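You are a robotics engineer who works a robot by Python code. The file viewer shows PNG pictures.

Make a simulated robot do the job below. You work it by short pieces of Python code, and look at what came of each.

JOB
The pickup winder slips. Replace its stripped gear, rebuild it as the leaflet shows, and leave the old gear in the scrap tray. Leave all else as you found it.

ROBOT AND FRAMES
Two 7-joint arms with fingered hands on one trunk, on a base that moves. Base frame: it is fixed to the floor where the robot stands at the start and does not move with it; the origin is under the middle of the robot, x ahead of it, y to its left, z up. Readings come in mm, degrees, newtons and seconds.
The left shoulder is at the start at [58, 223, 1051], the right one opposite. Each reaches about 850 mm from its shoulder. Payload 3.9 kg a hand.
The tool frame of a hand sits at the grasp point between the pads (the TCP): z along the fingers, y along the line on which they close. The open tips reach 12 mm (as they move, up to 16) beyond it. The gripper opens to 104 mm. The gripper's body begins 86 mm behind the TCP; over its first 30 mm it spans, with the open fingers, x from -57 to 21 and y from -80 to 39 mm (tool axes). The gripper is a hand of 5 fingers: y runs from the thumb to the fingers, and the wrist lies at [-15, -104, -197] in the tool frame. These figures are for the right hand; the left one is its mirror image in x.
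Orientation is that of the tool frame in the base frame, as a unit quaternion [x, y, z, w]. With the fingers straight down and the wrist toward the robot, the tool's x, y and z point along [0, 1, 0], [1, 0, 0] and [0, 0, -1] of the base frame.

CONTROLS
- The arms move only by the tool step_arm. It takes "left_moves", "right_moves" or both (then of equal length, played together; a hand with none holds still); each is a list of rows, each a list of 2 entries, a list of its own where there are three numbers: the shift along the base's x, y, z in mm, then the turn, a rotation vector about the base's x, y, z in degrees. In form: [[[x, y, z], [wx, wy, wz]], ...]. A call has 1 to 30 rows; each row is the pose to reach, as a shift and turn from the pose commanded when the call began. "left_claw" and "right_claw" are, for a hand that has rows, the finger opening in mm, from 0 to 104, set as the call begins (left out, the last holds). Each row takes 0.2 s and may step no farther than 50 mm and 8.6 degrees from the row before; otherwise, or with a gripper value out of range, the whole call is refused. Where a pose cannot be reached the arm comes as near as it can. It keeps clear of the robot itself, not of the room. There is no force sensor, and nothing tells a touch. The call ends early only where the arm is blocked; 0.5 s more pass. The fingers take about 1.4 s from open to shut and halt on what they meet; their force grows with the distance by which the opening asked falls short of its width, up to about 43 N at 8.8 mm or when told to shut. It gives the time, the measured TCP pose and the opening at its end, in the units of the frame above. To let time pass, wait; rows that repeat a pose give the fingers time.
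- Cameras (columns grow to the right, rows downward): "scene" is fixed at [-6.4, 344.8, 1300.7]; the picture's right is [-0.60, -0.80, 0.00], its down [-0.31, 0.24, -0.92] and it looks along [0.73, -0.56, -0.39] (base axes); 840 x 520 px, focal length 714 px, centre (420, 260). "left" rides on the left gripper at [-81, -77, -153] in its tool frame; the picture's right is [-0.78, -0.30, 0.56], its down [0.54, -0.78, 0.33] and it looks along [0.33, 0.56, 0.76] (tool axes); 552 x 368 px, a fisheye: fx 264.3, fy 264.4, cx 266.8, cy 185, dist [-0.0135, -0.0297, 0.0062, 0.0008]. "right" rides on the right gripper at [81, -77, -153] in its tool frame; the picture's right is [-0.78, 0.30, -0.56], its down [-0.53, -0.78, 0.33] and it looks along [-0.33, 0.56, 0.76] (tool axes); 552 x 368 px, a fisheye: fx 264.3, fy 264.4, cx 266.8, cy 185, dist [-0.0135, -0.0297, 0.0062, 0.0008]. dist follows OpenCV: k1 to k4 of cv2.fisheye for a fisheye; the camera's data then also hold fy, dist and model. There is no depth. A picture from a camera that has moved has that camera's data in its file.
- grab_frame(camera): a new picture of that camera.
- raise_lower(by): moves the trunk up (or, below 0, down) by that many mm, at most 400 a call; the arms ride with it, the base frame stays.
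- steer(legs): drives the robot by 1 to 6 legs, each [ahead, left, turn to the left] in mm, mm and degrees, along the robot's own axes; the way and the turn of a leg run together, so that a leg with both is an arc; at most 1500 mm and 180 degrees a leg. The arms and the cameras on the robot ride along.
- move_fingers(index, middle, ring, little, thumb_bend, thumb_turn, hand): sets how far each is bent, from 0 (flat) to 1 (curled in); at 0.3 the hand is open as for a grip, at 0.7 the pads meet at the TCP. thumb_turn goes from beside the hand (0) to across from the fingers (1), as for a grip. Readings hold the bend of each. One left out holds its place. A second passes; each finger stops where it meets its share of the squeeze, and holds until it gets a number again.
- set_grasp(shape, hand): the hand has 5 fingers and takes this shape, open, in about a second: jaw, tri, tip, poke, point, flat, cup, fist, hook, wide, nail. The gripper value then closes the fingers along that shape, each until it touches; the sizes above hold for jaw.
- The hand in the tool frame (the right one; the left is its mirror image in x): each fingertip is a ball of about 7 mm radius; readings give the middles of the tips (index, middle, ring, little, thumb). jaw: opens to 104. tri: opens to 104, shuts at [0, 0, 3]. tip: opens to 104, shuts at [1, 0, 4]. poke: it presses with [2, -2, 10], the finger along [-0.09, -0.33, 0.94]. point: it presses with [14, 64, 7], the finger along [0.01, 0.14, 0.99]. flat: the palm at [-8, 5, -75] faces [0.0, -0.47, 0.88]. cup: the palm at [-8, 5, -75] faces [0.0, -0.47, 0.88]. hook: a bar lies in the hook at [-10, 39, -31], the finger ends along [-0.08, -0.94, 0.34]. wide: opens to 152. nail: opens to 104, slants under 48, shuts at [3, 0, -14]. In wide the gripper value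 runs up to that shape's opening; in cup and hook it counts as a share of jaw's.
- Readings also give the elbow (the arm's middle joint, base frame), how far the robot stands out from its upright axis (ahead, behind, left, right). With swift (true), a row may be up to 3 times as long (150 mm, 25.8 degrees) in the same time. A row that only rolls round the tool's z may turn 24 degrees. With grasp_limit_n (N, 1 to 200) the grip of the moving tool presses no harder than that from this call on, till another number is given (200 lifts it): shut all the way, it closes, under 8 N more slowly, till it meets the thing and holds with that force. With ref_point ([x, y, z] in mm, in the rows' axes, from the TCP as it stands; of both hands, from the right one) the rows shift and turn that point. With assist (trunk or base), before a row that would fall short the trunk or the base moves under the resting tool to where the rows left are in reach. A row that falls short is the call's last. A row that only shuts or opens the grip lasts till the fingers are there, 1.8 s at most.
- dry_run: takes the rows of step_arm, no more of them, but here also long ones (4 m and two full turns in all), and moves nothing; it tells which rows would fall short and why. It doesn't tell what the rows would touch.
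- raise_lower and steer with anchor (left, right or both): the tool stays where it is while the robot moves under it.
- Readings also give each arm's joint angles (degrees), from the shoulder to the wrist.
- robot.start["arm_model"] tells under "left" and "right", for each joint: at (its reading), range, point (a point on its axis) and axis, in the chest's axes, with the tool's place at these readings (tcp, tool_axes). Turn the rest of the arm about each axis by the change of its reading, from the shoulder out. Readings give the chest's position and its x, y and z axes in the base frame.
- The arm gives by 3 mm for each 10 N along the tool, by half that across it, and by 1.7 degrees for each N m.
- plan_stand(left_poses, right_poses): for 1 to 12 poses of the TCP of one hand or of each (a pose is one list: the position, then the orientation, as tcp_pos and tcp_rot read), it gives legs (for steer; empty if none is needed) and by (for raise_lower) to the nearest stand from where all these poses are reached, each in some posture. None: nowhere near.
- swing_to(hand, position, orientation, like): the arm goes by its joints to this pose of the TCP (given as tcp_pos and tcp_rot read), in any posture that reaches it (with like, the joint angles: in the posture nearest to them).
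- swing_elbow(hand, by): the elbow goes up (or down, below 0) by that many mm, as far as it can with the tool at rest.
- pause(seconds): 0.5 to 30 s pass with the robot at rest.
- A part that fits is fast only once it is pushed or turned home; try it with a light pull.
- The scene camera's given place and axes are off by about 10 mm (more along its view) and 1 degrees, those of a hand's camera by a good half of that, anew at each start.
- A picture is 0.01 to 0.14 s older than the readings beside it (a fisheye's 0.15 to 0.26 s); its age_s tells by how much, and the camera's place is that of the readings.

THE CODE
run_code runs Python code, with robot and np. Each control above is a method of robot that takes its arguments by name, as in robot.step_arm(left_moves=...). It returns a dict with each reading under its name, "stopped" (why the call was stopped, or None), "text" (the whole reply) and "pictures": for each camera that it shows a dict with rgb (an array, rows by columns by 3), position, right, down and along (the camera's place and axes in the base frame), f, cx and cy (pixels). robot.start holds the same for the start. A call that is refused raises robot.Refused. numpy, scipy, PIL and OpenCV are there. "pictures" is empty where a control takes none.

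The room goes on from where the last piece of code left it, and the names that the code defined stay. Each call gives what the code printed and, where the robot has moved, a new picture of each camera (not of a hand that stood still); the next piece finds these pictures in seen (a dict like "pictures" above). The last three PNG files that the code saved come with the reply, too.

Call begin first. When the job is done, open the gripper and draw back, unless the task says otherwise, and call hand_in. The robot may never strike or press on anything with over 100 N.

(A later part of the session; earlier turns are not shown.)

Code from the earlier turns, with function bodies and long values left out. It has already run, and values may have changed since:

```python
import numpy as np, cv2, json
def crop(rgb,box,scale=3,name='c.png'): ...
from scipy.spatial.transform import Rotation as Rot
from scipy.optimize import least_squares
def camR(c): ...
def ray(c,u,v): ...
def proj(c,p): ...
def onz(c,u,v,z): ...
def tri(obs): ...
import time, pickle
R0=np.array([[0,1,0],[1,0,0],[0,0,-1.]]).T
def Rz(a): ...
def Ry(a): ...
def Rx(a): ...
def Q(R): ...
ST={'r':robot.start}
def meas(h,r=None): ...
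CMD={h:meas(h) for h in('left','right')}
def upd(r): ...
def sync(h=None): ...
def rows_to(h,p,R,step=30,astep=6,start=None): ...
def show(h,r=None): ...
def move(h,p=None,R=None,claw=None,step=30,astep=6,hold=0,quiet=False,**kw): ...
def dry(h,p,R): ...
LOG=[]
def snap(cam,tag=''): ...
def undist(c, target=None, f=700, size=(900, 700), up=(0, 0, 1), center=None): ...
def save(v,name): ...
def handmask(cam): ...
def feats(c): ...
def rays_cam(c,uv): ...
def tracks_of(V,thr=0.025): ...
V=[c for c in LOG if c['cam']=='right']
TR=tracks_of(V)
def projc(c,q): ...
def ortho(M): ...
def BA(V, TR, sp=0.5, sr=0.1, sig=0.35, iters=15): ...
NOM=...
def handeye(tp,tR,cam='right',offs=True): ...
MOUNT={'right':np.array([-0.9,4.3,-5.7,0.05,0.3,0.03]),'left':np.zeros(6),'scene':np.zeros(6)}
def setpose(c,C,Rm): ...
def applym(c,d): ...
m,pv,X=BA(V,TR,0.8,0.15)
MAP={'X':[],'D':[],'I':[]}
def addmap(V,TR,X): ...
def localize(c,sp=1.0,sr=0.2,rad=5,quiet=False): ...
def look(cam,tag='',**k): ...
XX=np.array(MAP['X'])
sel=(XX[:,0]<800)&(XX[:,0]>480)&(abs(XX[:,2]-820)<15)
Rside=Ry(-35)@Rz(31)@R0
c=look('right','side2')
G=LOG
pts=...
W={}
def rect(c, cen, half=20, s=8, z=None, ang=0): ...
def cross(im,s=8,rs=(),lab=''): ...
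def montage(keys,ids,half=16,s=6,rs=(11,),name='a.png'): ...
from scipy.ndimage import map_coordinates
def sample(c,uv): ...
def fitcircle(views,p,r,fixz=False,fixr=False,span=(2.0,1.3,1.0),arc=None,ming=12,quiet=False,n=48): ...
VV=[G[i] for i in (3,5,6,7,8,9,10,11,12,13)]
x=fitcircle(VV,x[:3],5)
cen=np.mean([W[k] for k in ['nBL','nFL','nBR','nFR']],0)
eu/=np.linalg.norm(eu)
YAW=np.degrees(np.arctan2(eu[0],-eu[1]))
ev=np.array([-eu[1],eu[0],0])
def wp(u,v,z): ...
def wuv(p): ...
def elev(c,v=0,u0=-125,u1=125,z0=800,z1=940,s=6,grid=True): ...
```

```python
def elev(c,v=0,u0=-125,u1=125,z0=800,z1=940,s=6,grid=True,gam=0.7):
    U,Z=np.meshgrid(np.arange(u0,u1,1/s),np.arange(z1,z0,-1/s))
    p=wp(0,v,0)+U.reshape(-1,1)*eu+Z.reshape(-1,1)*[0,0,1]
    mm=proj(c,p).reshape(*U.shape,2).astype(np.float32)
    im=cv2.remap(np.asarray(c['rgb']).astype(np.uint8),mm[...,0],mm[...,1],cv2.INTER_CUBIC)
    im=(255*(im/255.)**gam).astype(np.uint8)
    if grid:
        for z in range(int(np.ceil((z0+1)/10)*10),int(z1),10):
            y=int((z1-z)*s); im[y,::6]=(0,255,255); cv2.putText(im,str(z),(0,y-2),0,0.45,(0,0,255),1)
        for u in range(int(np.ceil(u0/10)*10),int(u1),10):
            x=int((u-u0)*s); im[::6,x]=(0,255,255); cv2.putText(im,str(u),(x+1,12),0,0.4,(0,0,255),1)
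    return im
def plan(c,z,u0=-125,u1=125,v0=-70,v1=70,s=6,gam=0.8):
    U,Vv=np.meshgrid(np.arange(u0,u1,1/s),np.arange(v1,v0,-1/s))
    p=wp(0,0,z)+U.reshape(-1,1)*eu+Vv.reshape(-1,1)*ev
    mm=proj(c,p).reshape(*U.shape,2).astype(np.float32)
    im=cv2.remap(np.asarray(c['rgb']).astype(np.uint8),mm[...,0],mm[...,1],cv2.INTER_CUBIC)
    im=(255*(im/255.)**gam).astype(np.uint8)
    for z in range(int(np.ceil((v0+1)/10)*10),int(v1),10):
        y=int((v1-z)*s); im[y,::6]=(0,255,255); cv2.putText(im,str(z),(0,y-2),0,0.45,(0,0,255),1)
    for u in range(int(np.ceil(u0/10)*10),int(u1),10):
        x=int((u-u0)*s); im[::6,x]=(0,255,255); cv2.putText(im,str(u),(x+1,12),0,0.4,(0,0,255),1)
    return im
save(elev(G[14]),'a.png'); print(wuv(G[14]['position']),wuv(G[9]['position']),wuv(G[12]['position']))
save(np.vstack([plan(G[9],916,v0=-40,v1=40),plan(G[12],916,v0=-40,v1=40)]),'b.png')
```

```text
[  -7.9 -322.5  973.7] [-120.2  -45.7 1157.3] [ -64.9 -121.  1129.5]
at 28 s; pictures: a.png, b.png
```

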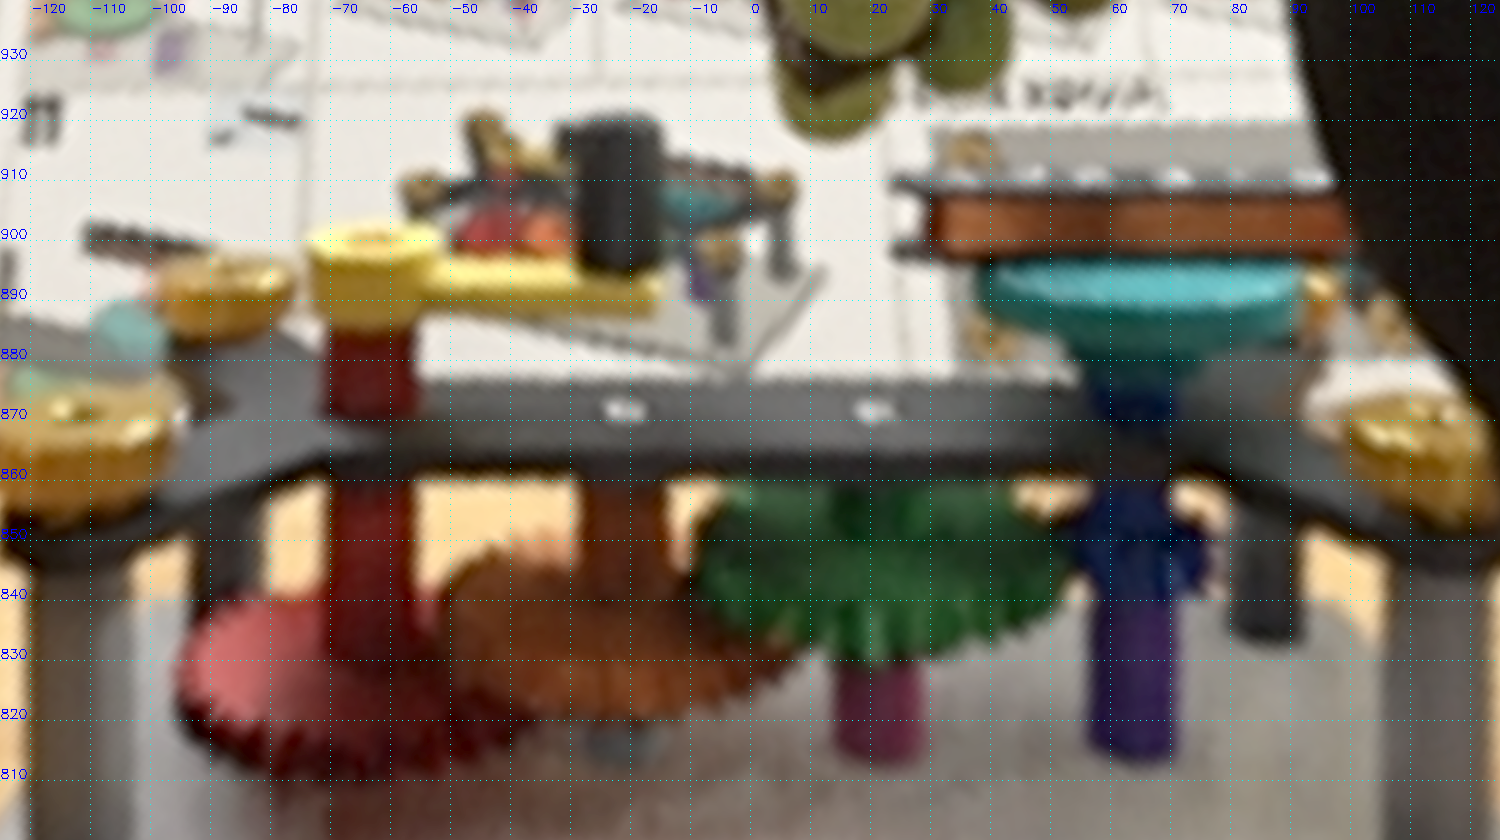

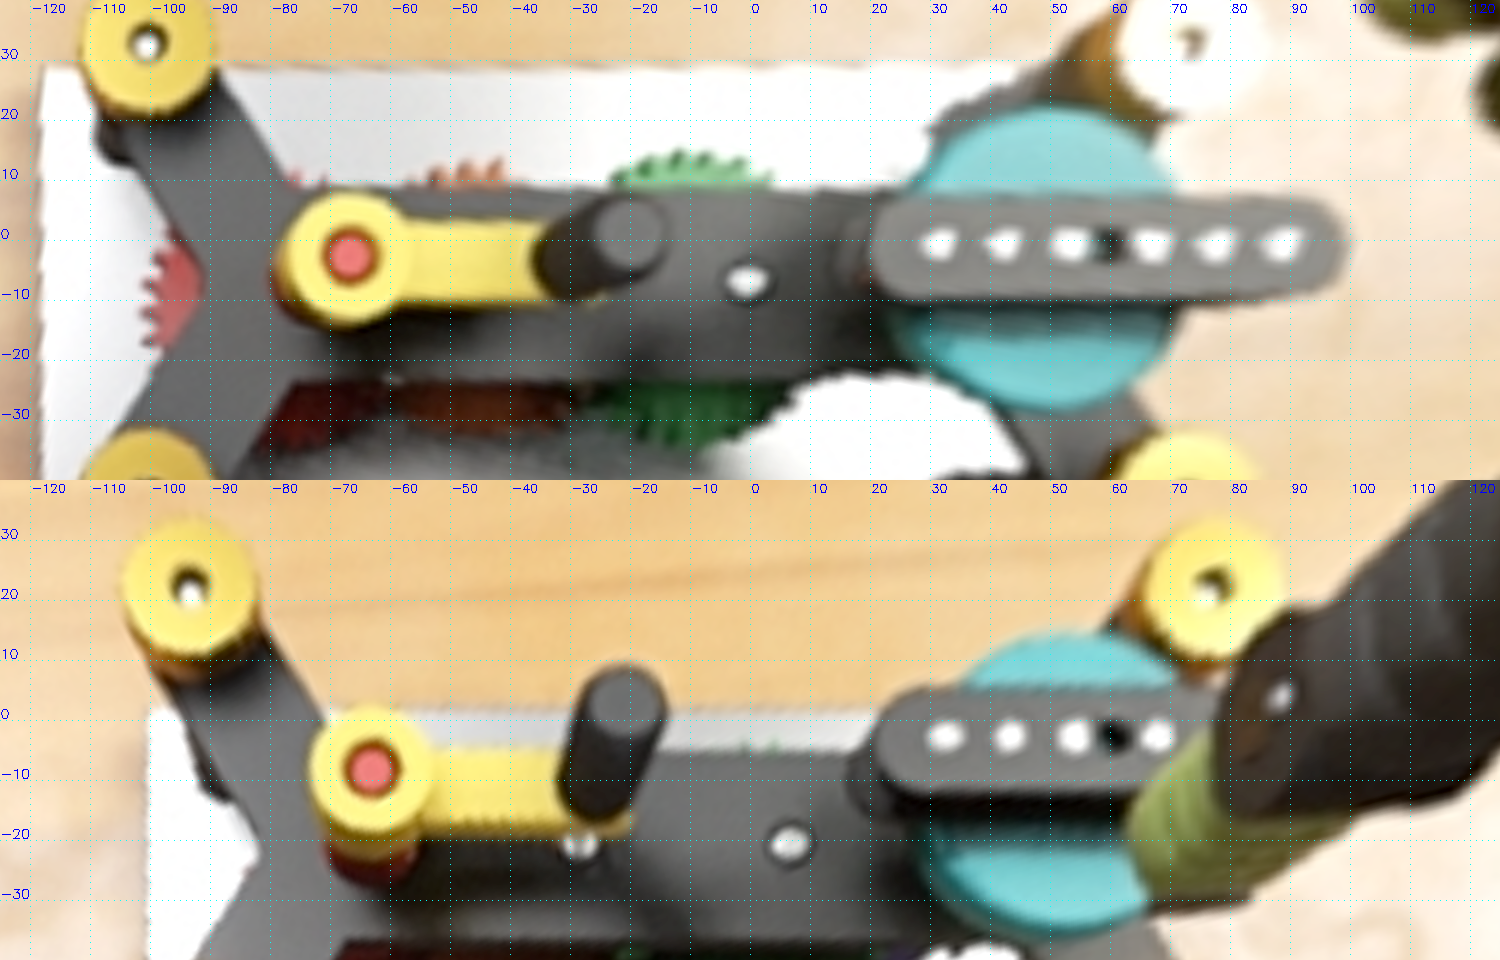

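```python
move('right',[480,-200,1000],Rside)
move('right',[520,-200,1000],R0)
def tips(h): return np.array(ST['r'][h+'_fingertips'])
ims=[]
for shp in ['tri','tip','jaw']:
    r=upd(robot.set_grasp(shape=shp,hand='right')); print(shp,tips('right').tolist(),r['right_bend'])
    for g in (60,40,26,14):
        r=move('right',claw=g,quiet=True); print(' ',g,r['right_finger_gap'],tips('right').tolist(),r['right_bend'])
        if g==26: c=look('right',shp); ims.append(c['rgb']); s=snap('scene'); ims.append(cv2.resize(np.asarray(s['rgb'])[110:294,380:656],(552,368)))
save(np.vstack([np.hstack(ims[i:i+2]) for i in (0,2,4)]),'a.png')
```

```text
right tcp [ 480.2 -199.7 1000.4] err [0.2 0.3 0.4] rot err [ 0.  -0.1 -0.4] gap 103.8 J [106  74 -81 140  46 -55  45]
right tcp [ 519.7 -199.9 1000. ] err [-0.3  0.1  0. ] rot err [-0.2  0.2  0.2] gap 103.8 J [118  51 -83 112  76 -87  60]
tri [[8.7, 58.1, 3.0], [-8.4, 58.8, 4.0], [-24.6, -7.4, -52.9], [-35.6, -8.6, -57.4], [-0.4, -58.3, 1.6]] [0.31, 0.3, 0.94, 0.93, 0.3, 0.97]
  60 55.5 [[9.3, 33.6, 4.4], [-8.6, 36.0, 4.0], [-25.0, -6.6, -56.4], [-36.8, -7.7, -62.7], [1.1, -34.5, 3.5]] [0.49, 0.48, 0.95, 0.96, 0.48, 1.0]
  40 39.1 [[8.8, 26.7, 4.5], [-9.0, 26.7, 4.5], [-25.2, -6.8, -55.4], [-35.6, -9.1, -61.8], [-0.2, -28.3, 3.5]] [0.55, 0.55, 0.95, 0.96, 0.56, 1.0]
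  26 24.5 [[8.6, 20.3, 3.5], [-9.3, 19.5, 4.3], [-25.2, -6.8, -55.4], [-35.5, -8.5, -61.9], [0.1, -19.0, 2.6]] [0.6, 0.6, 0.95, 0.96, 0.61, 1.0]
loc right 16 inl 385 / 429 d [0.6, -0.5, 0.44, -0.02, -0.02, 0.13] sd [0.15, 0.18, 0.13]
  14 13.6 [[7.8, 14.2, 3.8], [-8.0, 14.9, 4.0], [-24.8, -7.6, -56.8], [-35.5, -8.5, -61.9], [0.8, -13.4, 3.0]] [0.65, 0.65, 0.95, 0.96, 0.65, 1.0]
tip [[1.4, 56.8, 3.2], [-9.1, -3.5, -44.6], [-24.7, -7.3, -55.1], [-35.6, -8.4, -60.9], [0.8, -58.3, 1.6]] [0.31, 0.92, 0.95, 0.96, 0.33, 0.97]
  60 58.3 [[-0.1, 37.1, 3.7], [-10.0, -3.5, -47.0], [-24.7, -7.3, -55.1], [-36.3, -7.3, -62.9], [0.3, -39.1, 3.0]] [0.47, 0.93, 0.95, 0.96, 0.48, 1.0]
  40 38.0 [[0.2, 26.2, 4.1], [-10.0, -3.5, -47.0], [-24.7, -7.3, -55.1], [-36.3, -7.3, -62.9], [-0.5, -26.2, 3.4]] [0.55, 0.93, 0.95, 0.96, 0.55, 1.0]
  26 19.4 [[0.2, 17.1, 3.8], [-10.0, -3.5, -47.0], [-24.7, -7.3, -55.1], [-36.3, -7.3, -62.9], [0.2, -17.4, 3.5]] [0.62, 0.93, 0.95, 0.96, 0.63, 1.0]
loc right 18 inl 382 / 423 d [0.57, -0.58, 0.5, -0.03, -0.02, 0.13] sd [0.15, 0.18, 0.13]
  14 13.7 [[1.9, 5.6, 2.9], [-8.5, -3.9, -49.4], [-24.8, -6.9, -55.7], [-36.3, -7.3, -62.9], [1.4, -8.0, 0.1]] [0.71, 0.94, 0.96, 0.97, 0.65, 1.0]
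jaw [[4.4, 57.7, 3.0], [-10.2, 54.4, 4.9], [-27.5, 54.0, 1.6], [-44.0, 48.9, -14.1], [0.4, -57.6, 2.9]] [0.31, 0.34, 0.34, 0.39, 0.35, 0.98]
  60 58.8 [[6.3, 37.3, 4.1], [-10.4, 36.8, 4.4], [-27.9, 38.1, -0.9], [-43.3, 40.0, -12.1], [-0.3, -38.7, 2.3]] [0.47, 0.47, 0.47, 0.47, 0.48, 1.0]
  40 40.7 [[5.7, 26.0, 4.6], [-11.0, 26.6, 4.6], [-28.2, 28.5, -0.1], [-42.3, 30.9, -11.9], [0.2, -27.1, 1.9]] [0.55, 0.55, 0.54, 0.54, 0.53, 1.0]
  26 26.2 [[5.0, 18.8, 3.4], [-11.3, 18.9, 4.1], [-28.5, 21.0, 0.5], [-43.2, 22.7, -12.1], [0.1, -18.8, 1.6]] [0.61, 0.61, 0.6, 0.59, 0.6, 1.0]
loc right 20 inl 393 / 426 d [0.6, -0.54, 0.46, -0.03, -0.01, 0.13] sd [0.15, 0.18, 0.14]
  14 14.7 [[6.7, 12.2, 2.8], [-11.3, 12.9, 2.2], [-28.5, 15.1, 0.2], [-43.7, 16.6, -12.7], [1.0, -9.6, 1.2]] [0.67, 0.66, 0.64, 0.64, 0.65, 1.0]
at 50 s; pictures: scene, right, a.png
```

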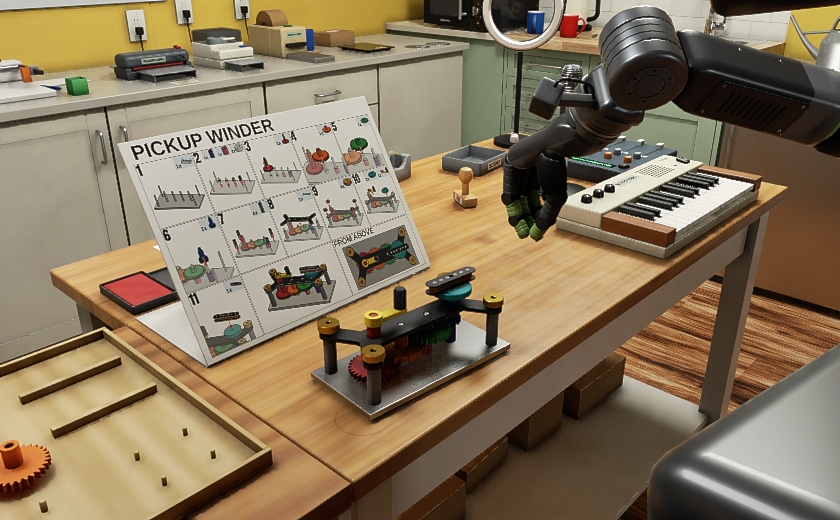

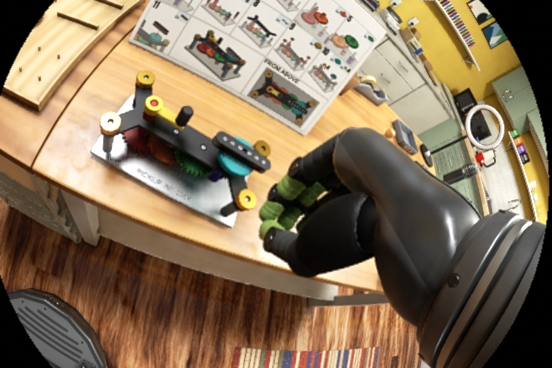

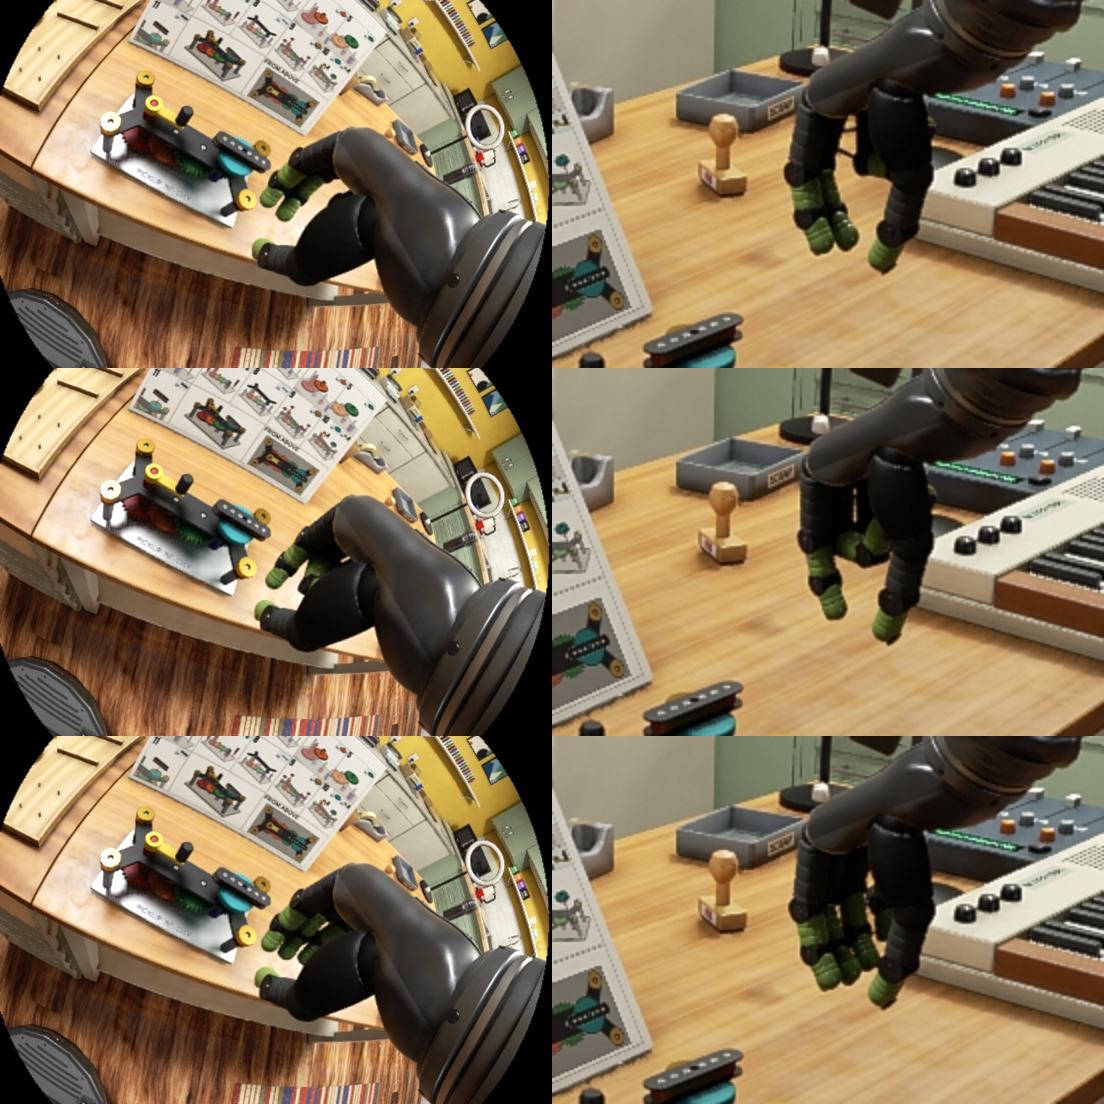

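```python
upd(robot.set_grasp(shape='tri',hand='right'))
lp=[([620,400,980],R0),([720,400,960],R0),([760,330,950],Rz(-25)@R0),([680,300,940],Rz(-40)@R0),([640,260,930],Rz(10)@R0),([640,250,950],Rz(35)@R0),
([660,330,960],Rx(-15)@R0),([680,190,980],Rx(15)@R0),([620,130,990],Ry(-20)@Rz(-20)@R0),([580,90,990],Rz(-30)@R0),([560,150,990],Rx(-20)@Rz(-30)@R0)]
n0=len(LOG)
for p,R in lp:
    move('left',p,R); c=snap('left','cal'); c['cp'],c['cR']=np.array(p,float),R
ims=[np.asarray(c['rgb']) for c in LOG[n0:]]+[np.zeros((368,552,3))]
save(np.vstack([np.hstack(ims[i:i+3]) for i in (0,3,6,9)]),'a.png'); print(n0)
move('left',[520,380,1010],R0)
```

```text
left tcp [619.7 399.1 979.6] err [-0.3 -0.9 -0.4] rot err [0.  0.2 0. ] gap 103.8 J [ 82  48 -32  80  56 -94  12]
left tcp [718.9 399.  960.9] err [-1.1 -1.   0.9] rot err [0.  0.2 0. ] gap 103.8 J [ 92  33 -38  46  49 -81  -1]
left tcp [753.  342.3 952.2] err [-7.  12.3  2.2] rot err [-0.1  0.2  4.6] gap 103.8 J [106  18 -39   8  59 -72 -35]
left tcp [671.  313.5 940.9] err [-9.  13.5  0.9] rot err [ 0.3 -0.4  4.7] gap 103.8 J [ 84  34 -31  61  65 -89 -24]
left tcp [632.3 272.3 932.4] err [-7.7 12.3  2.4] rot err [-0.1 -0.2  4.5] gap 103.8 J [  76   34  -37   90   36 -101   40]
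left tcp [631.4 262.6 952.5] err [-8.6 12.6  2.5] rot err [ 0.2 -0.2  4.7] gap 103.8 J [  82   27  -40   85   24 -115   60]
left tcp [652.4 343.2 961.1] err [-7.6 13.2  1.1] rot err [-0.   1.3  4.6] gap 103.8 J [ 77  39 -24  74  54 -91  20]
left tcp [670.5 204.1 981.7] err [-9.5 14.1  1.7] rot err [ 0.2 -1.5  4.7] gap 103.8 J [  90   20  -47   75   29 -103   28]
left tcp [611.5 143.  992.1] err [-8.5 13.   2.1] rot err [-1.7 -0.3  4.5] gap 103.8 J [ 76  31 -39 108  37 -89  30]
left tcp [571.  101.8 991.7] err [-9.  11.8  1.7] rot err [ 0.4 -0.   4.7] gap 103.8 J [  84   23  -39   97   55 -103   25]
left tcp [552.  163.  992.3] err [-8.  13.   2.3] rot err [0.1 1.3 4.5] gap 103.8 J [ 69  34 -21 104  68 -93  23]
22
left tcp [ 511.3  393.9 1012.5] err [-8.7 13.9  2.5] rot err [-0.1 -0.2  4.5] gap 103.8 J [  76   62  -26  104   65 -102   28]
at 76 s; pictures: scene, right, left, a.png
```

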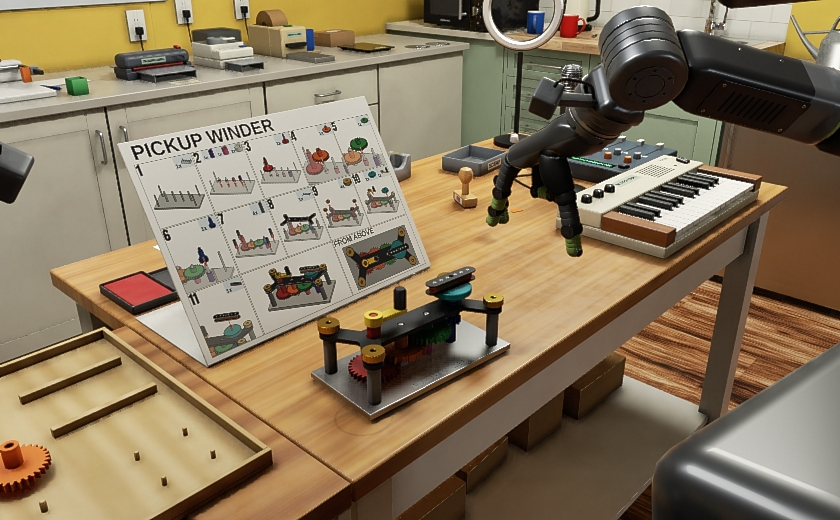

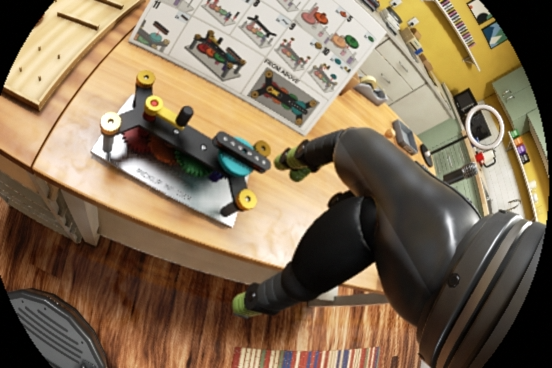

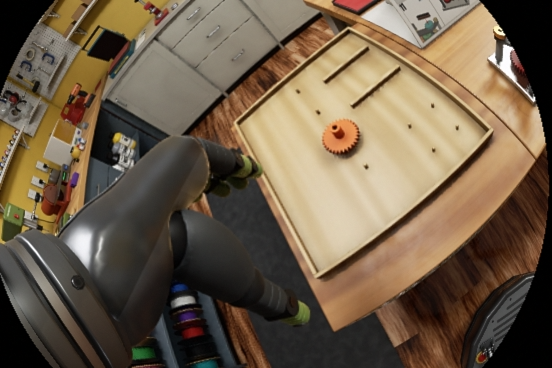

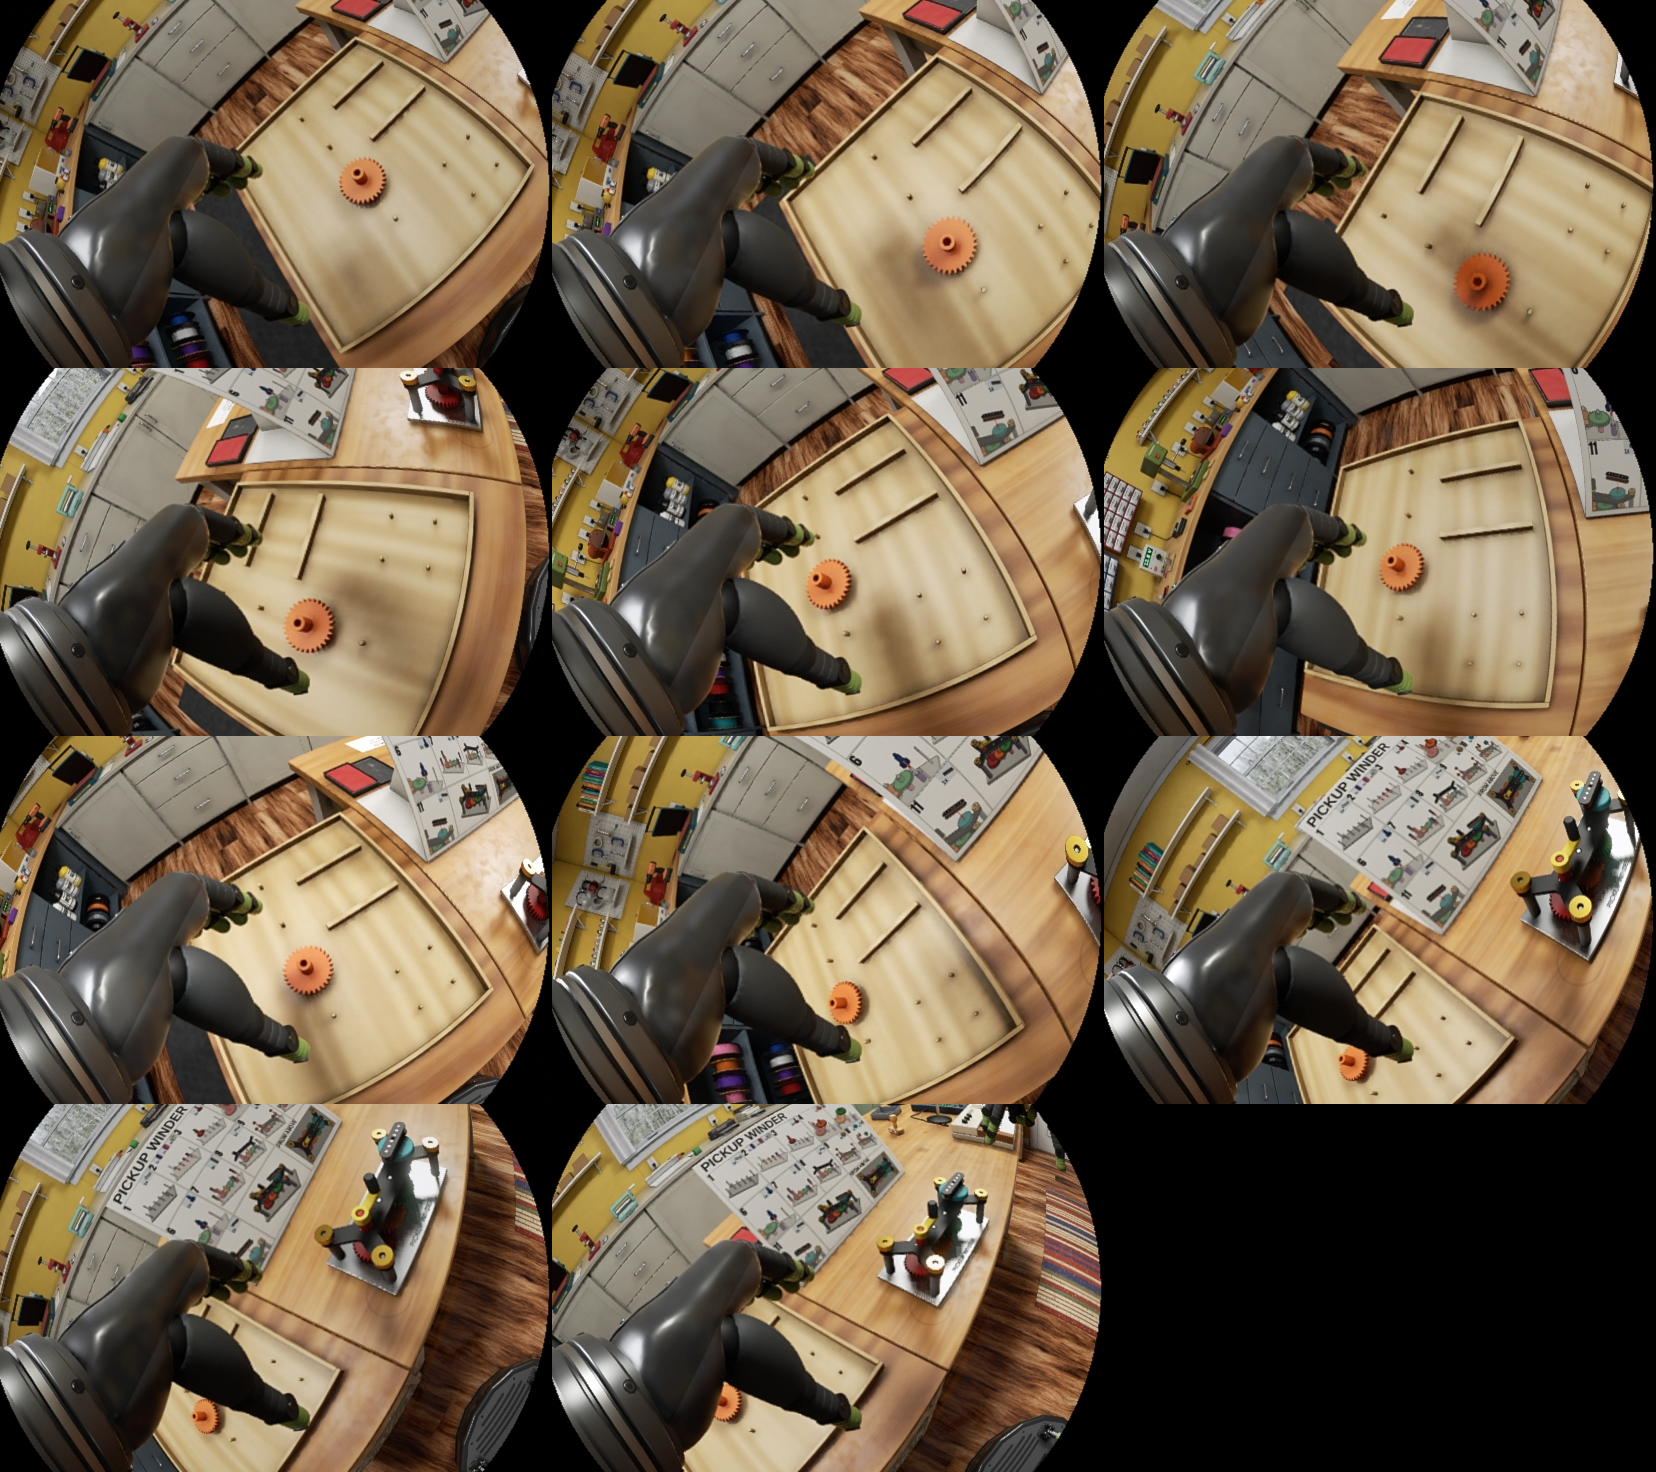

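```python
sync('left')
def extra(r):
    keys=('time_s','left_','right_','trunk travel','robot x','stands out','chest','right joints allow','left joints allow')
    return ' | '.join(l for l in r['text'].split('\n') if not l.startswith(keys))
def move(h,p=None,R=None,claw=None,step=30,astep=6,hold=0,quiet=False,**kw):
    p=CMD[h][0] if p is None else np.array(p,float); R=CMD[h][1] if R is None else R
    while True:
        rows=rows_to(h,p,R,step,astep); rows+= [rows[-1]]*hold
        r=play(h,rows[:30],claw,**kw)
        if len(rows)<=30: break
    if not quiet: show(h)
    return r
def play(h,part,claw=None,**kw):
    a={h+'_moves':part}
    if claw is not None: a[h+'_claw']=claw
    r=upd(robot.step_arm(**a,**kw))
    CMD[h]=(CMD[h][0]+np.array(part[-1][0]),Rot.from_rotvec(np.radians(part[-1][1])).as_matrix()@CMD[h][1])
    ex=extra(r)
    if ex.strip(): print('NOTE:',ex)
    p,R=meas(h); bad=np.linalg.norm(p-CMD[h][0])>9 or np.degrees(Rot.from_matrix(R@CMD[h][1].T).magnitude())>3.5
    if r.get('stopped') or bad or 'short' in ex:
        show(h); sync(h); raise RuntimeError('stopped or short')
    return r
def rawof(c): return c.get('raw') or (np.array(c['position']),ortho(camR(c)))
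for h in('left','right'):
    cs=[c for c in LOG if c['cam']==h]
    t=np.mean([c['tR'].T@(rawof(c)[0]-c['tp']) for c in cs],0); Rn=ortho(np.mean([c['tR'].T@rawof(c)[1] for c in cs],0)); NOM[h]=(t,Rn); print(h,np.round(t,2).tolist(),np.round(Rn.T,4).tolist())
Mx=np.diag([-1,1,1.])
t=(NOM['right'][0]+Mx@NOM['left'][0])/2; Rn=ortho(NOM['right'][1]+Mx@NOM['left'][1]@Mx)
NOM={'right':(t,Rn),'left':(Mx@t,Mx@Rn@Mx)}
def fuse(c):
    if c.get('fused') or c['cam']=='scene': return
    C,Rm=rawof(c); t,Rn=NOM[c['cam']]
    c['raw']=((C+c['tp']+c['tR']@t)/2,ortho(Rm+c['tR']@Rn)); c['fused']=True
    setpose(c,*c['raw'])
def BA2(V,TR,sp=0.6,sr=0.11,sig=0.3,iters=12):
    import scipy.sparse as sps, scipy.sparse.linalg as spl
    vi=np.array([i for _,o in TR for i,_,_ in o]); pi=np.array([k for k,(_,o) in enumerate(TR) for _ in o]); uv=np.array([[u,v] for _,o in TR for _,u,v in o])
    C=np.array([rawof(c)[0] for c in V]); Rm=np.array([rawof(c)[1] for c in V]); nv=len(V); npt=len(TR); ci=np.array([c['cam']=='left' for c in V]).astype(int)
    x=np.r_[MOUNT['right'],MOUNT['left'],np.zeros(6*nv),np.array([p for p,_ in TR]).ravel()]
    def res(m,pv,X):
        d=m[ci]+pv
        Rc=Rm@Rot.from_rotvec(np.radians(d[:,3:])).as_matrix(); Cc=C+np.einsum('nij,nj->ni',Rm,d[:,:3])
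        q=np.einsum('nji,nj->ni',Rc[vi],X[pi]-Cc[vi]); return projc(V[0],q)-uv
    N=len(vi); ar=np.arange(N); un=lambda x:(x[:12].reshape(2,6),x[12:12+6*nv].reshape(nv,6),x[12+6*nv:].reshape(-1,3))
    for it in range(iters):
        m,pv,X=un(x)
        r=res(m,pv,X); e=np.linalg.norm(r,axis=1); w=1/np.sqrt(1+(e/(3.0 if it<3 else 0.5))**2)/sig
        I=[];J=[];D=[]
        for k in range(6):
            dm=np.zeros(6);dm[k]=1e-4; g=(res(m+dm,pv,X)-r)/1e-4*w[:,None]
            for a in range(2):
                I+=[2*ar+a,2*ar+a];J+=[6*ci[vi]+k,12+6*vi+k];D+=[g[:,a],g[:,a]]
        for k in range(3):
            dx=np.zeros(3);dx[k]=1e-3; g=(res(m,pv,X+dx)-r)/1e-3*w[:,None]
            for a in range(2): I.append(2*ar+a);J.append(12+6*nv+3*pi+k);D.append(g[:,a])
        A=sps.csr_matrix((np.concatenate(D),(np.concatenate(I),np.concatenate(J))),shape=(2*N,len(x)))
        pr=np.r_[np.tile([1/6.]*3+[1/1.]*3,2),np.tile([1/sp]*3+[1/sr]*3,nv),np.zeros(3*npt)]**2
        H=(A.T@A+sps.diags(pr+1e-6)).tocsc(); lu=spl.splu(H); x=x+lu.solve(-(A.T@(r*w[:,None]).ravel())-pr*x)
    m,pv,X=un(x); e=np.linalg.norm(res(m,pv,X),axis=1)
    sd=[np.sqrt(lu.solve(np.eye(len(x),1,-k).ravel())[k]) for k in range(12)]
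    print('mount',np.round(m,2).tolist(),'sd',np.round(sd,2).tolist(),'median err',np.round(np.median(e),3))
    print('per view sd',np.round(pv.std(0),3).tolist())
    return m,pv,X
V=[c for c in LOG if c['cam']!='scene' and c['id'] not in (18,20)]
for c in V: fuse(c); applym(c,MOUNT[c['cam']])
t0=time.time(); TR=tracks_of(V,0.03); print(len(TR),time.time()-t0, 'shared',sum(len({V[i]['cam'] for i,_,_ in o})==2 for _,o in TR))
m,pv,X=BA2(V,TR); print(time.time()-t0)
```

```text
left [-81.21, -76.55, -151.73] [[-0.776, -0.2959, 0.5569], [0.5348, -0.7769, 0.3324], [0.3343, 0.5558, 0.7611]]
right [81.06, -76.73, -153.53] [[-0.7757, 0.2964, -0.5572], [-0.5352, -0.7768, 0.3319], [-0.3344, 0.5557, 0.7612]]
2011 22.538050651550293 shared 835
mount [[-2.32, 5.0, -3.0, -0.01, 0.25, 0.04], [-1.82, -2.0, -0.55, 0.03, 0.29, -0.02]] sd [0.55, 0.4, 0.59, 0.06, 0.05, 0.05, 0.52, 0.45, 0.6, 0.06, 0.06, 0.06] median err 0.175
per view sd [0.544, 0.703, 0.615, 0.107, 0.107, 0.092]
37.62481617927551
at 76 s; pictures: none, as the robot has not moved
```

```python
MOUNT['right'],MOUNT['left']=m[0].copy(),m[1].copy()
for c,d in zip(V,pv): applym(c,MOUNT[c['cam']]+d)
MAP={'X':[],'D':[],'I':[]}; addmap(V,TR,X); print(len(MAP['X']))
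def HE(h):
    t,Rn=NOM[h]; d=MOUNT[h]; return t+Rn@d[:3],Rn@Rot.from_rotvec(np.radians(d[3:])).as_matrix()
def toolpose(c):
    t,Rn=HE(c['cam']); R=ortho(camR(c))@Rn.T; return c['position']-R@t,R
def toolcam(c):
    t,Rn=HE(c['cam']); d={k:c[k] for k in('f','fy','cx','cy','dist','model','rgb')}
    if 'spl' in c: d['spl']=c['spl']
    d['position']=t; d['right'],d['down'],d['along']=Rn.T.copy(); return d
def look(cam,tag='',**k):
    c=snap(cam,tag)
    if cam!='scene': c['cp'],c['cR']=CMD[cam][0].copy(),CMD[cam][1].copy(); fuse(c)
    localize(c,**{'sp':0.8,'sr':0.15,**k})
    if cam!='scene' and not k.get('quiet'):
        p,R=toolpose(c); print('  tool',np.round(p,2).tolist(),'-cmd',np.round(p-c['cp'],2).tolist(),np.round(np.degrees(Rot.from_matrix(R@c['cR'].T).as_rotvec()),2).tolist())
    return c
def zoom(c,box,s=8,gam=0.8):
    x0,y0,x1,y1=box; u,v=np.meshgrid(np.arange(x0,x1,1/s),np.arange(y0,y1,1/s))
    im=cv2.remap(np.asarray(c['rgb']).astype(np.uint8),u.astype(np.float32),v.astype(np.float32),cv2.INTER_CUBIC)
    return (255*(im/255.)**gam).astype(np.uint8)
def drawpts(im,uv,box,s,col=(255,0,255),closed=True):
    q=((np.atleast_2d(uv)-box[:2])*s*16).astype(np.int32); cv2.polylines(im,[q],closed,col,1,cv2.LINE_AA,4)
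def ball(c,p,r):
    a=p-c['position']; a/=np.linalg.norm(a); b=np.cross(a,[0.3,0.5,0.8]); b/=np.linalg.norm(b); d=np.cross(a,b); t=np.linspace(0,2*np.pi,40)[:,None]
    return proj(c,p+r*(np.cos(t)*b+np.sin(t)*d))
out=[]
for c,box in((G[16],(230,170,310,280)),(G[18],(230,170,310,280)),(G[13],(220,140,320,330)),(G[24],(225,140,325,330))):
    s=8 if box[3]==280 else 880/190; tc=toolcam(c); im=zoom(c,box,s)
    for t in c['tips'][[0,1,4]]: drawpts(im,ball(tc,t,7),np.array(box),s)
    out.append(im[:880])
save(np.hstack(out),'a.png'); print(HE('right')[0],HE('left')[0])
for c in V:
    p,R=toolpose(c); print(c['id'],c['cam'],p-c['tp'],p-c.get('cp',p))
```

```text
1332
[  81.3  -82.9 -152. ] [ -81.   -74.9 -154.7]
0 left [ 1.5 -0.  -1.5] [0. 0. 0.]
2 right [-1.4 -1.   0.1] [-0.7  0.8  1.3]
3 right [-0.5 -0.2 -0.6] [-0.3  1.3  1.2]
4 right [0.3 0.  1. ] [-0.5 -0.4  0.9]
5 right [-0.5 -1.3  0.3] [-1.9  0.7  2. ]
6 right [0.3 0.2 0.6] [-1.5  0.4  2.3]
7 right [ 0.4 -0.8  0.1] [-0.7 -0.1  1.8]
8 right [-0.5 -0.   1.7] [-1.5  1.8  2.1]
9 right [-1.6  0.8  0.8] [-0.4  1.4  1.9]
10 right [1.3 1.2 1.2] [-0.2  0.   1.8]
11 right [ 1.4  1.5 -0.1] [-1.   2.1  1.5]
12 right [ 0.4 -0.2 -0.7] [-1.1  1.8  1.2]
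13 right [ 0.9 -0.3  0.8] [-0.8  0.5  1. ]
14 right [-0.6  0.3  1.2] [-0.4  0.3  2. ]
15 right [0.1 0.3 0.1] [0.3 1.1 1.4]
16 right [-0.4  0.   0.5] [-0.6  0.8  2. ]
22 left [ 0.3  0.6 -0.3] [-0.  -0.3 -0.7]
23 left [-0.5 -0.1 -1.3] [-1.6 -1.1 -0.4]
24 left [-0.1  0.9  0. ] [-7.1 13.2  2.2]
25 left [-0.1 -0.8  0.9] [-9.1 12.7  1.8]
26 left [-0.7  0.1 -0.9] [-8.4 12.4  1.5]
27 left [-0.7  0.2 -0.9] [-9.3 12.8  1.6]
28 left [ 0.3 -0.9 -0.9] [-7.3 12.3  0.2]
29 left [ 1.  -1.2  0.1] [-8.5 12.9  1.8]
30 left [ 0.3 -0.  -0. ] [-8.2 13.   2.1]
31 left [-0.3 -0.1  0.3] [-9.3 11.7  2. ]
32 left [-0.7  0.  -0.8] [-8.7 13.   1.5]
at 76 s; pictures: none, as the robot has not moved
```

View /workdir/runs/start0/a.png

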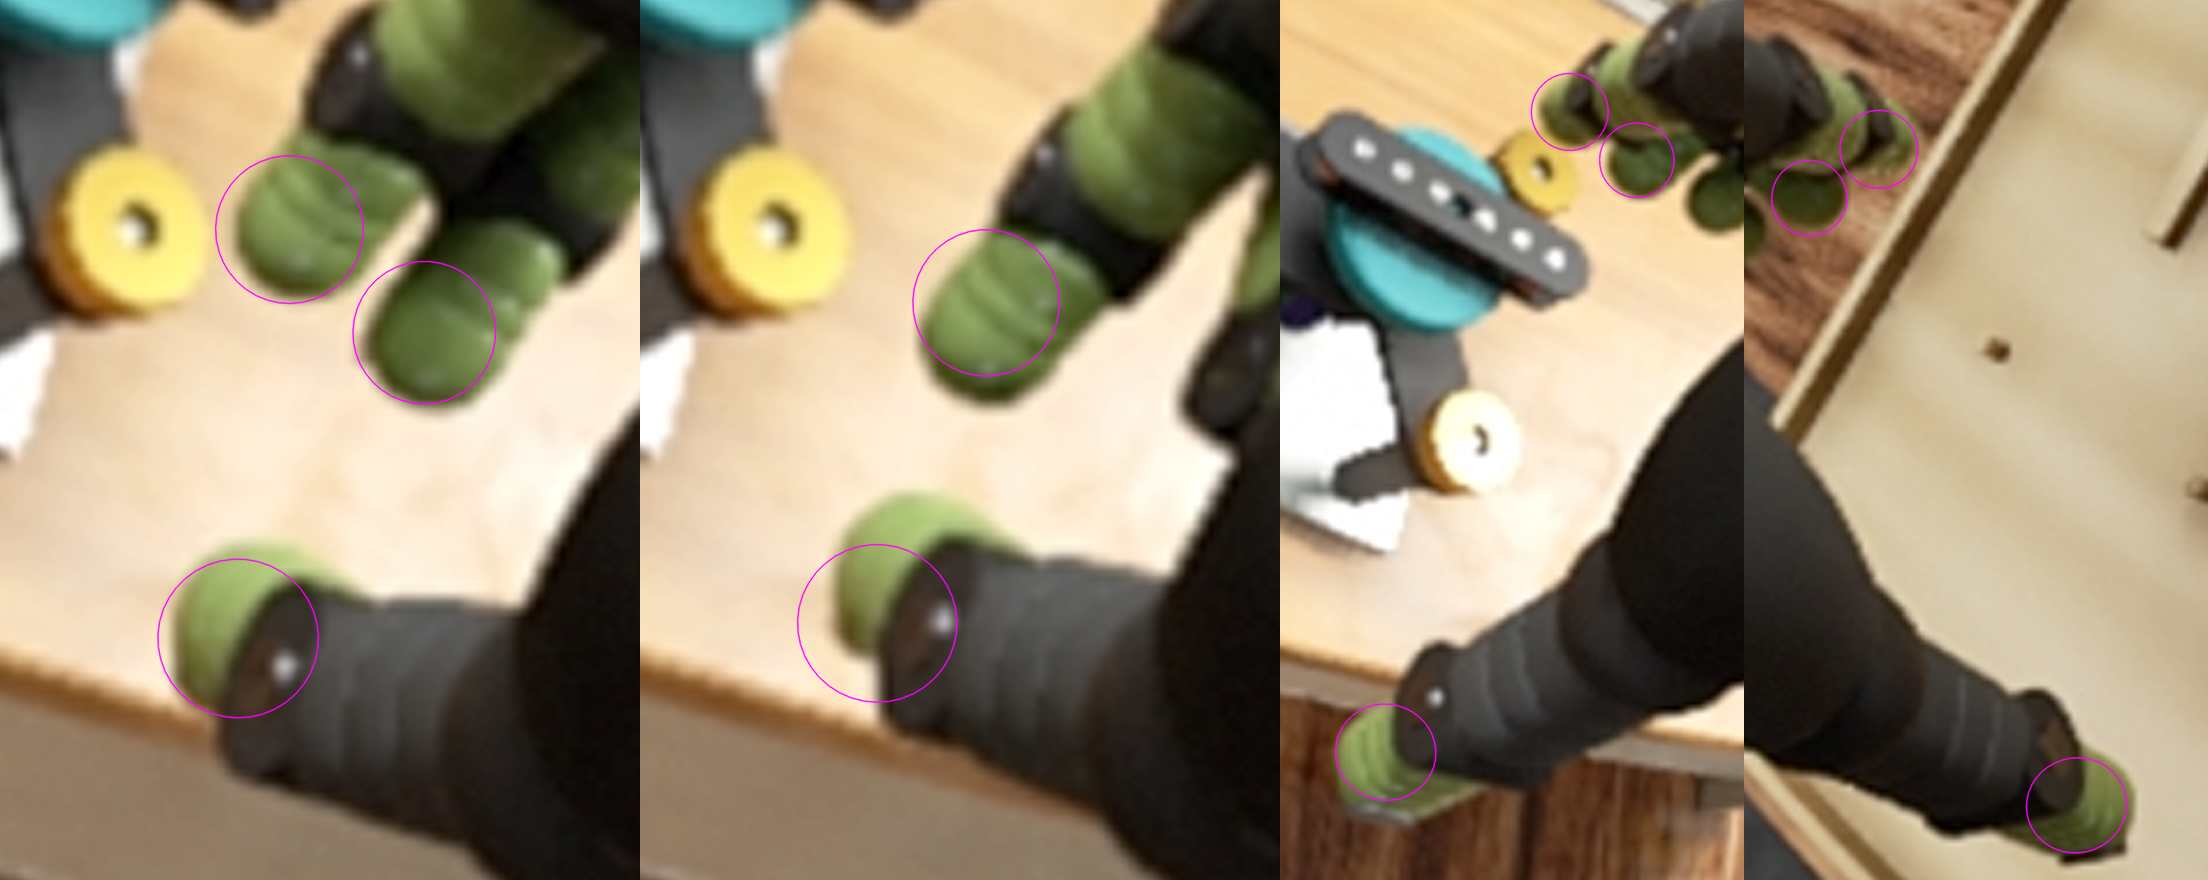

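```python
VV=[G[i] for i in (3,5,6,7,8,9,10,11,12,13,16,30,31,32)]
def fitframe():
    global cen,eu,ev,YAW
    cen=np.mean([W[k] for k in ['nBL','nFL','nBR','nFR']],0)
    eu=(W['nBR']+W['nFR']-W['nBL']-W['nFL']); eu[2]=0; print('len',np.linalg.norm(eu)/2,'wid',np.linalg.norm(W['nBL']+W['nBR']-W['nFL']-W['nFR'])/2); eu/=np.linalg.norm(eu)
    YAW=np.degrees(np.arctan2(eu[0],-eu[1])); ev=np.array([-eu[1],eu[0],0]); print(np.round(cen,2).tolist(),YAW)
for k in ['nBL','nFL','nBR','nFR']:
    x=fitcircle(VV,W[k]-[0,0,3],13); x=fitcircle(VV,x[:3],13); W[k]=x[:3]
x=fitcircle(VV,W['hub']-[0,0,3],11); x=fitcircle(VV,x[:3],5.3); W['hub']=x[:3]
fitframe(); print(wuv(W['hub']))
s=snap('scene'); localize(s,sp=10,sr=1,rad=20); MOUNT['scene']=s['locd'].copy(); localize(s,sp=10,sr=1,rad=4); MOUNT['scene']=MOUNT['scene']+s['locd']; print(MOUNT['scene'])
def planxy(c,z,x0,x1,y0,y1,s=3,g=50):
    Y,Xx=np.meshgrid(np.arange(y1,y0,-1/s),np.arange(x1,x0,-1/s)); p=np.c_[Xx.ravel(),Y.ravel(),np.full(Y.size,z)]
    mm=proj(c,p).reshape(*Y.shape,2).astype(np.float32)
    im=cv2.remap(np.asarray(c['rgb']).astype(np.uint8),mm[...,0],mm[...,1],cv2.INTER_CUBIC)
    for x in range(int(np.ceil((x0+1)/g)*g),int(x1),g):
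        y=int((x1-x)*s); im[y,::4]=(0,0,255); cv2.putText(im,str(x),(0,y-2),0,0.45,(0,0,255),1)
    for y in range(int(np.ceil((y0+1)/g)*g),int(y1),g):
        x=int((y1-y)*s); im[::4,x]=(0,0,255); cv2.putText(im,str(y),(x+1,12),0,0.45,(0,0,255),1)
    return im
save(np.hstack([planxy(G[23],810,540,980,80,480,2.3),planxy(G[28],810,540,980,80,480,2.3)]),'a.png')
```

```text
circle [669.81, -18.25, 880.81, 12.9] n 588 mad 0.3
circle [669.84, -18.23, 880.77, 12.92] n 594 mad 0.32
circle [584.25, -26.14, 881.0, 12.91] n 638 mad 0.2
circle [584.25, -26.14, 881.0, 12.91] n 638 mad 0.21
circle [687.84, -213.05, 880.74, 12.95] n 481 mad 0.3
circle [687.85, -213.05, 880.73, 12.95] n 481 mad 0.3
circle [602.1, -220.82, 881.03, 12.8] n 488 mad 0.29
circle [602.11, -220.82, 881.01, 12.79] n 488 mad 0.29
circle [630.06, -56.83, 896.54, 11.07] n 600 mad 0.2
circle [630.34, -56.85, 895.92, 5.35] n 671 mad 0.1
len 195.56981138696412 wid 86.02242340324324
[636.01, -119.56, 880.88] 5.261658043127691
[-63.    0.1 895.9]
loc scene 33 inl 170 / 244 d [-0.61, 0.84, 12.36, -0.83, -0.59, -0.36] sd [0.41, 0.29, 0.52]
loc scene 33 inl 170 / 225 d [0.05, -0.01, -0.03, -0.0, -0.0, 0.0] sd [0.41, 0.29, 0.52]
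[-0.6  0.8 12.3 -0.8 -0.6 -0.4]
at 78 s; pictures: a.png
```

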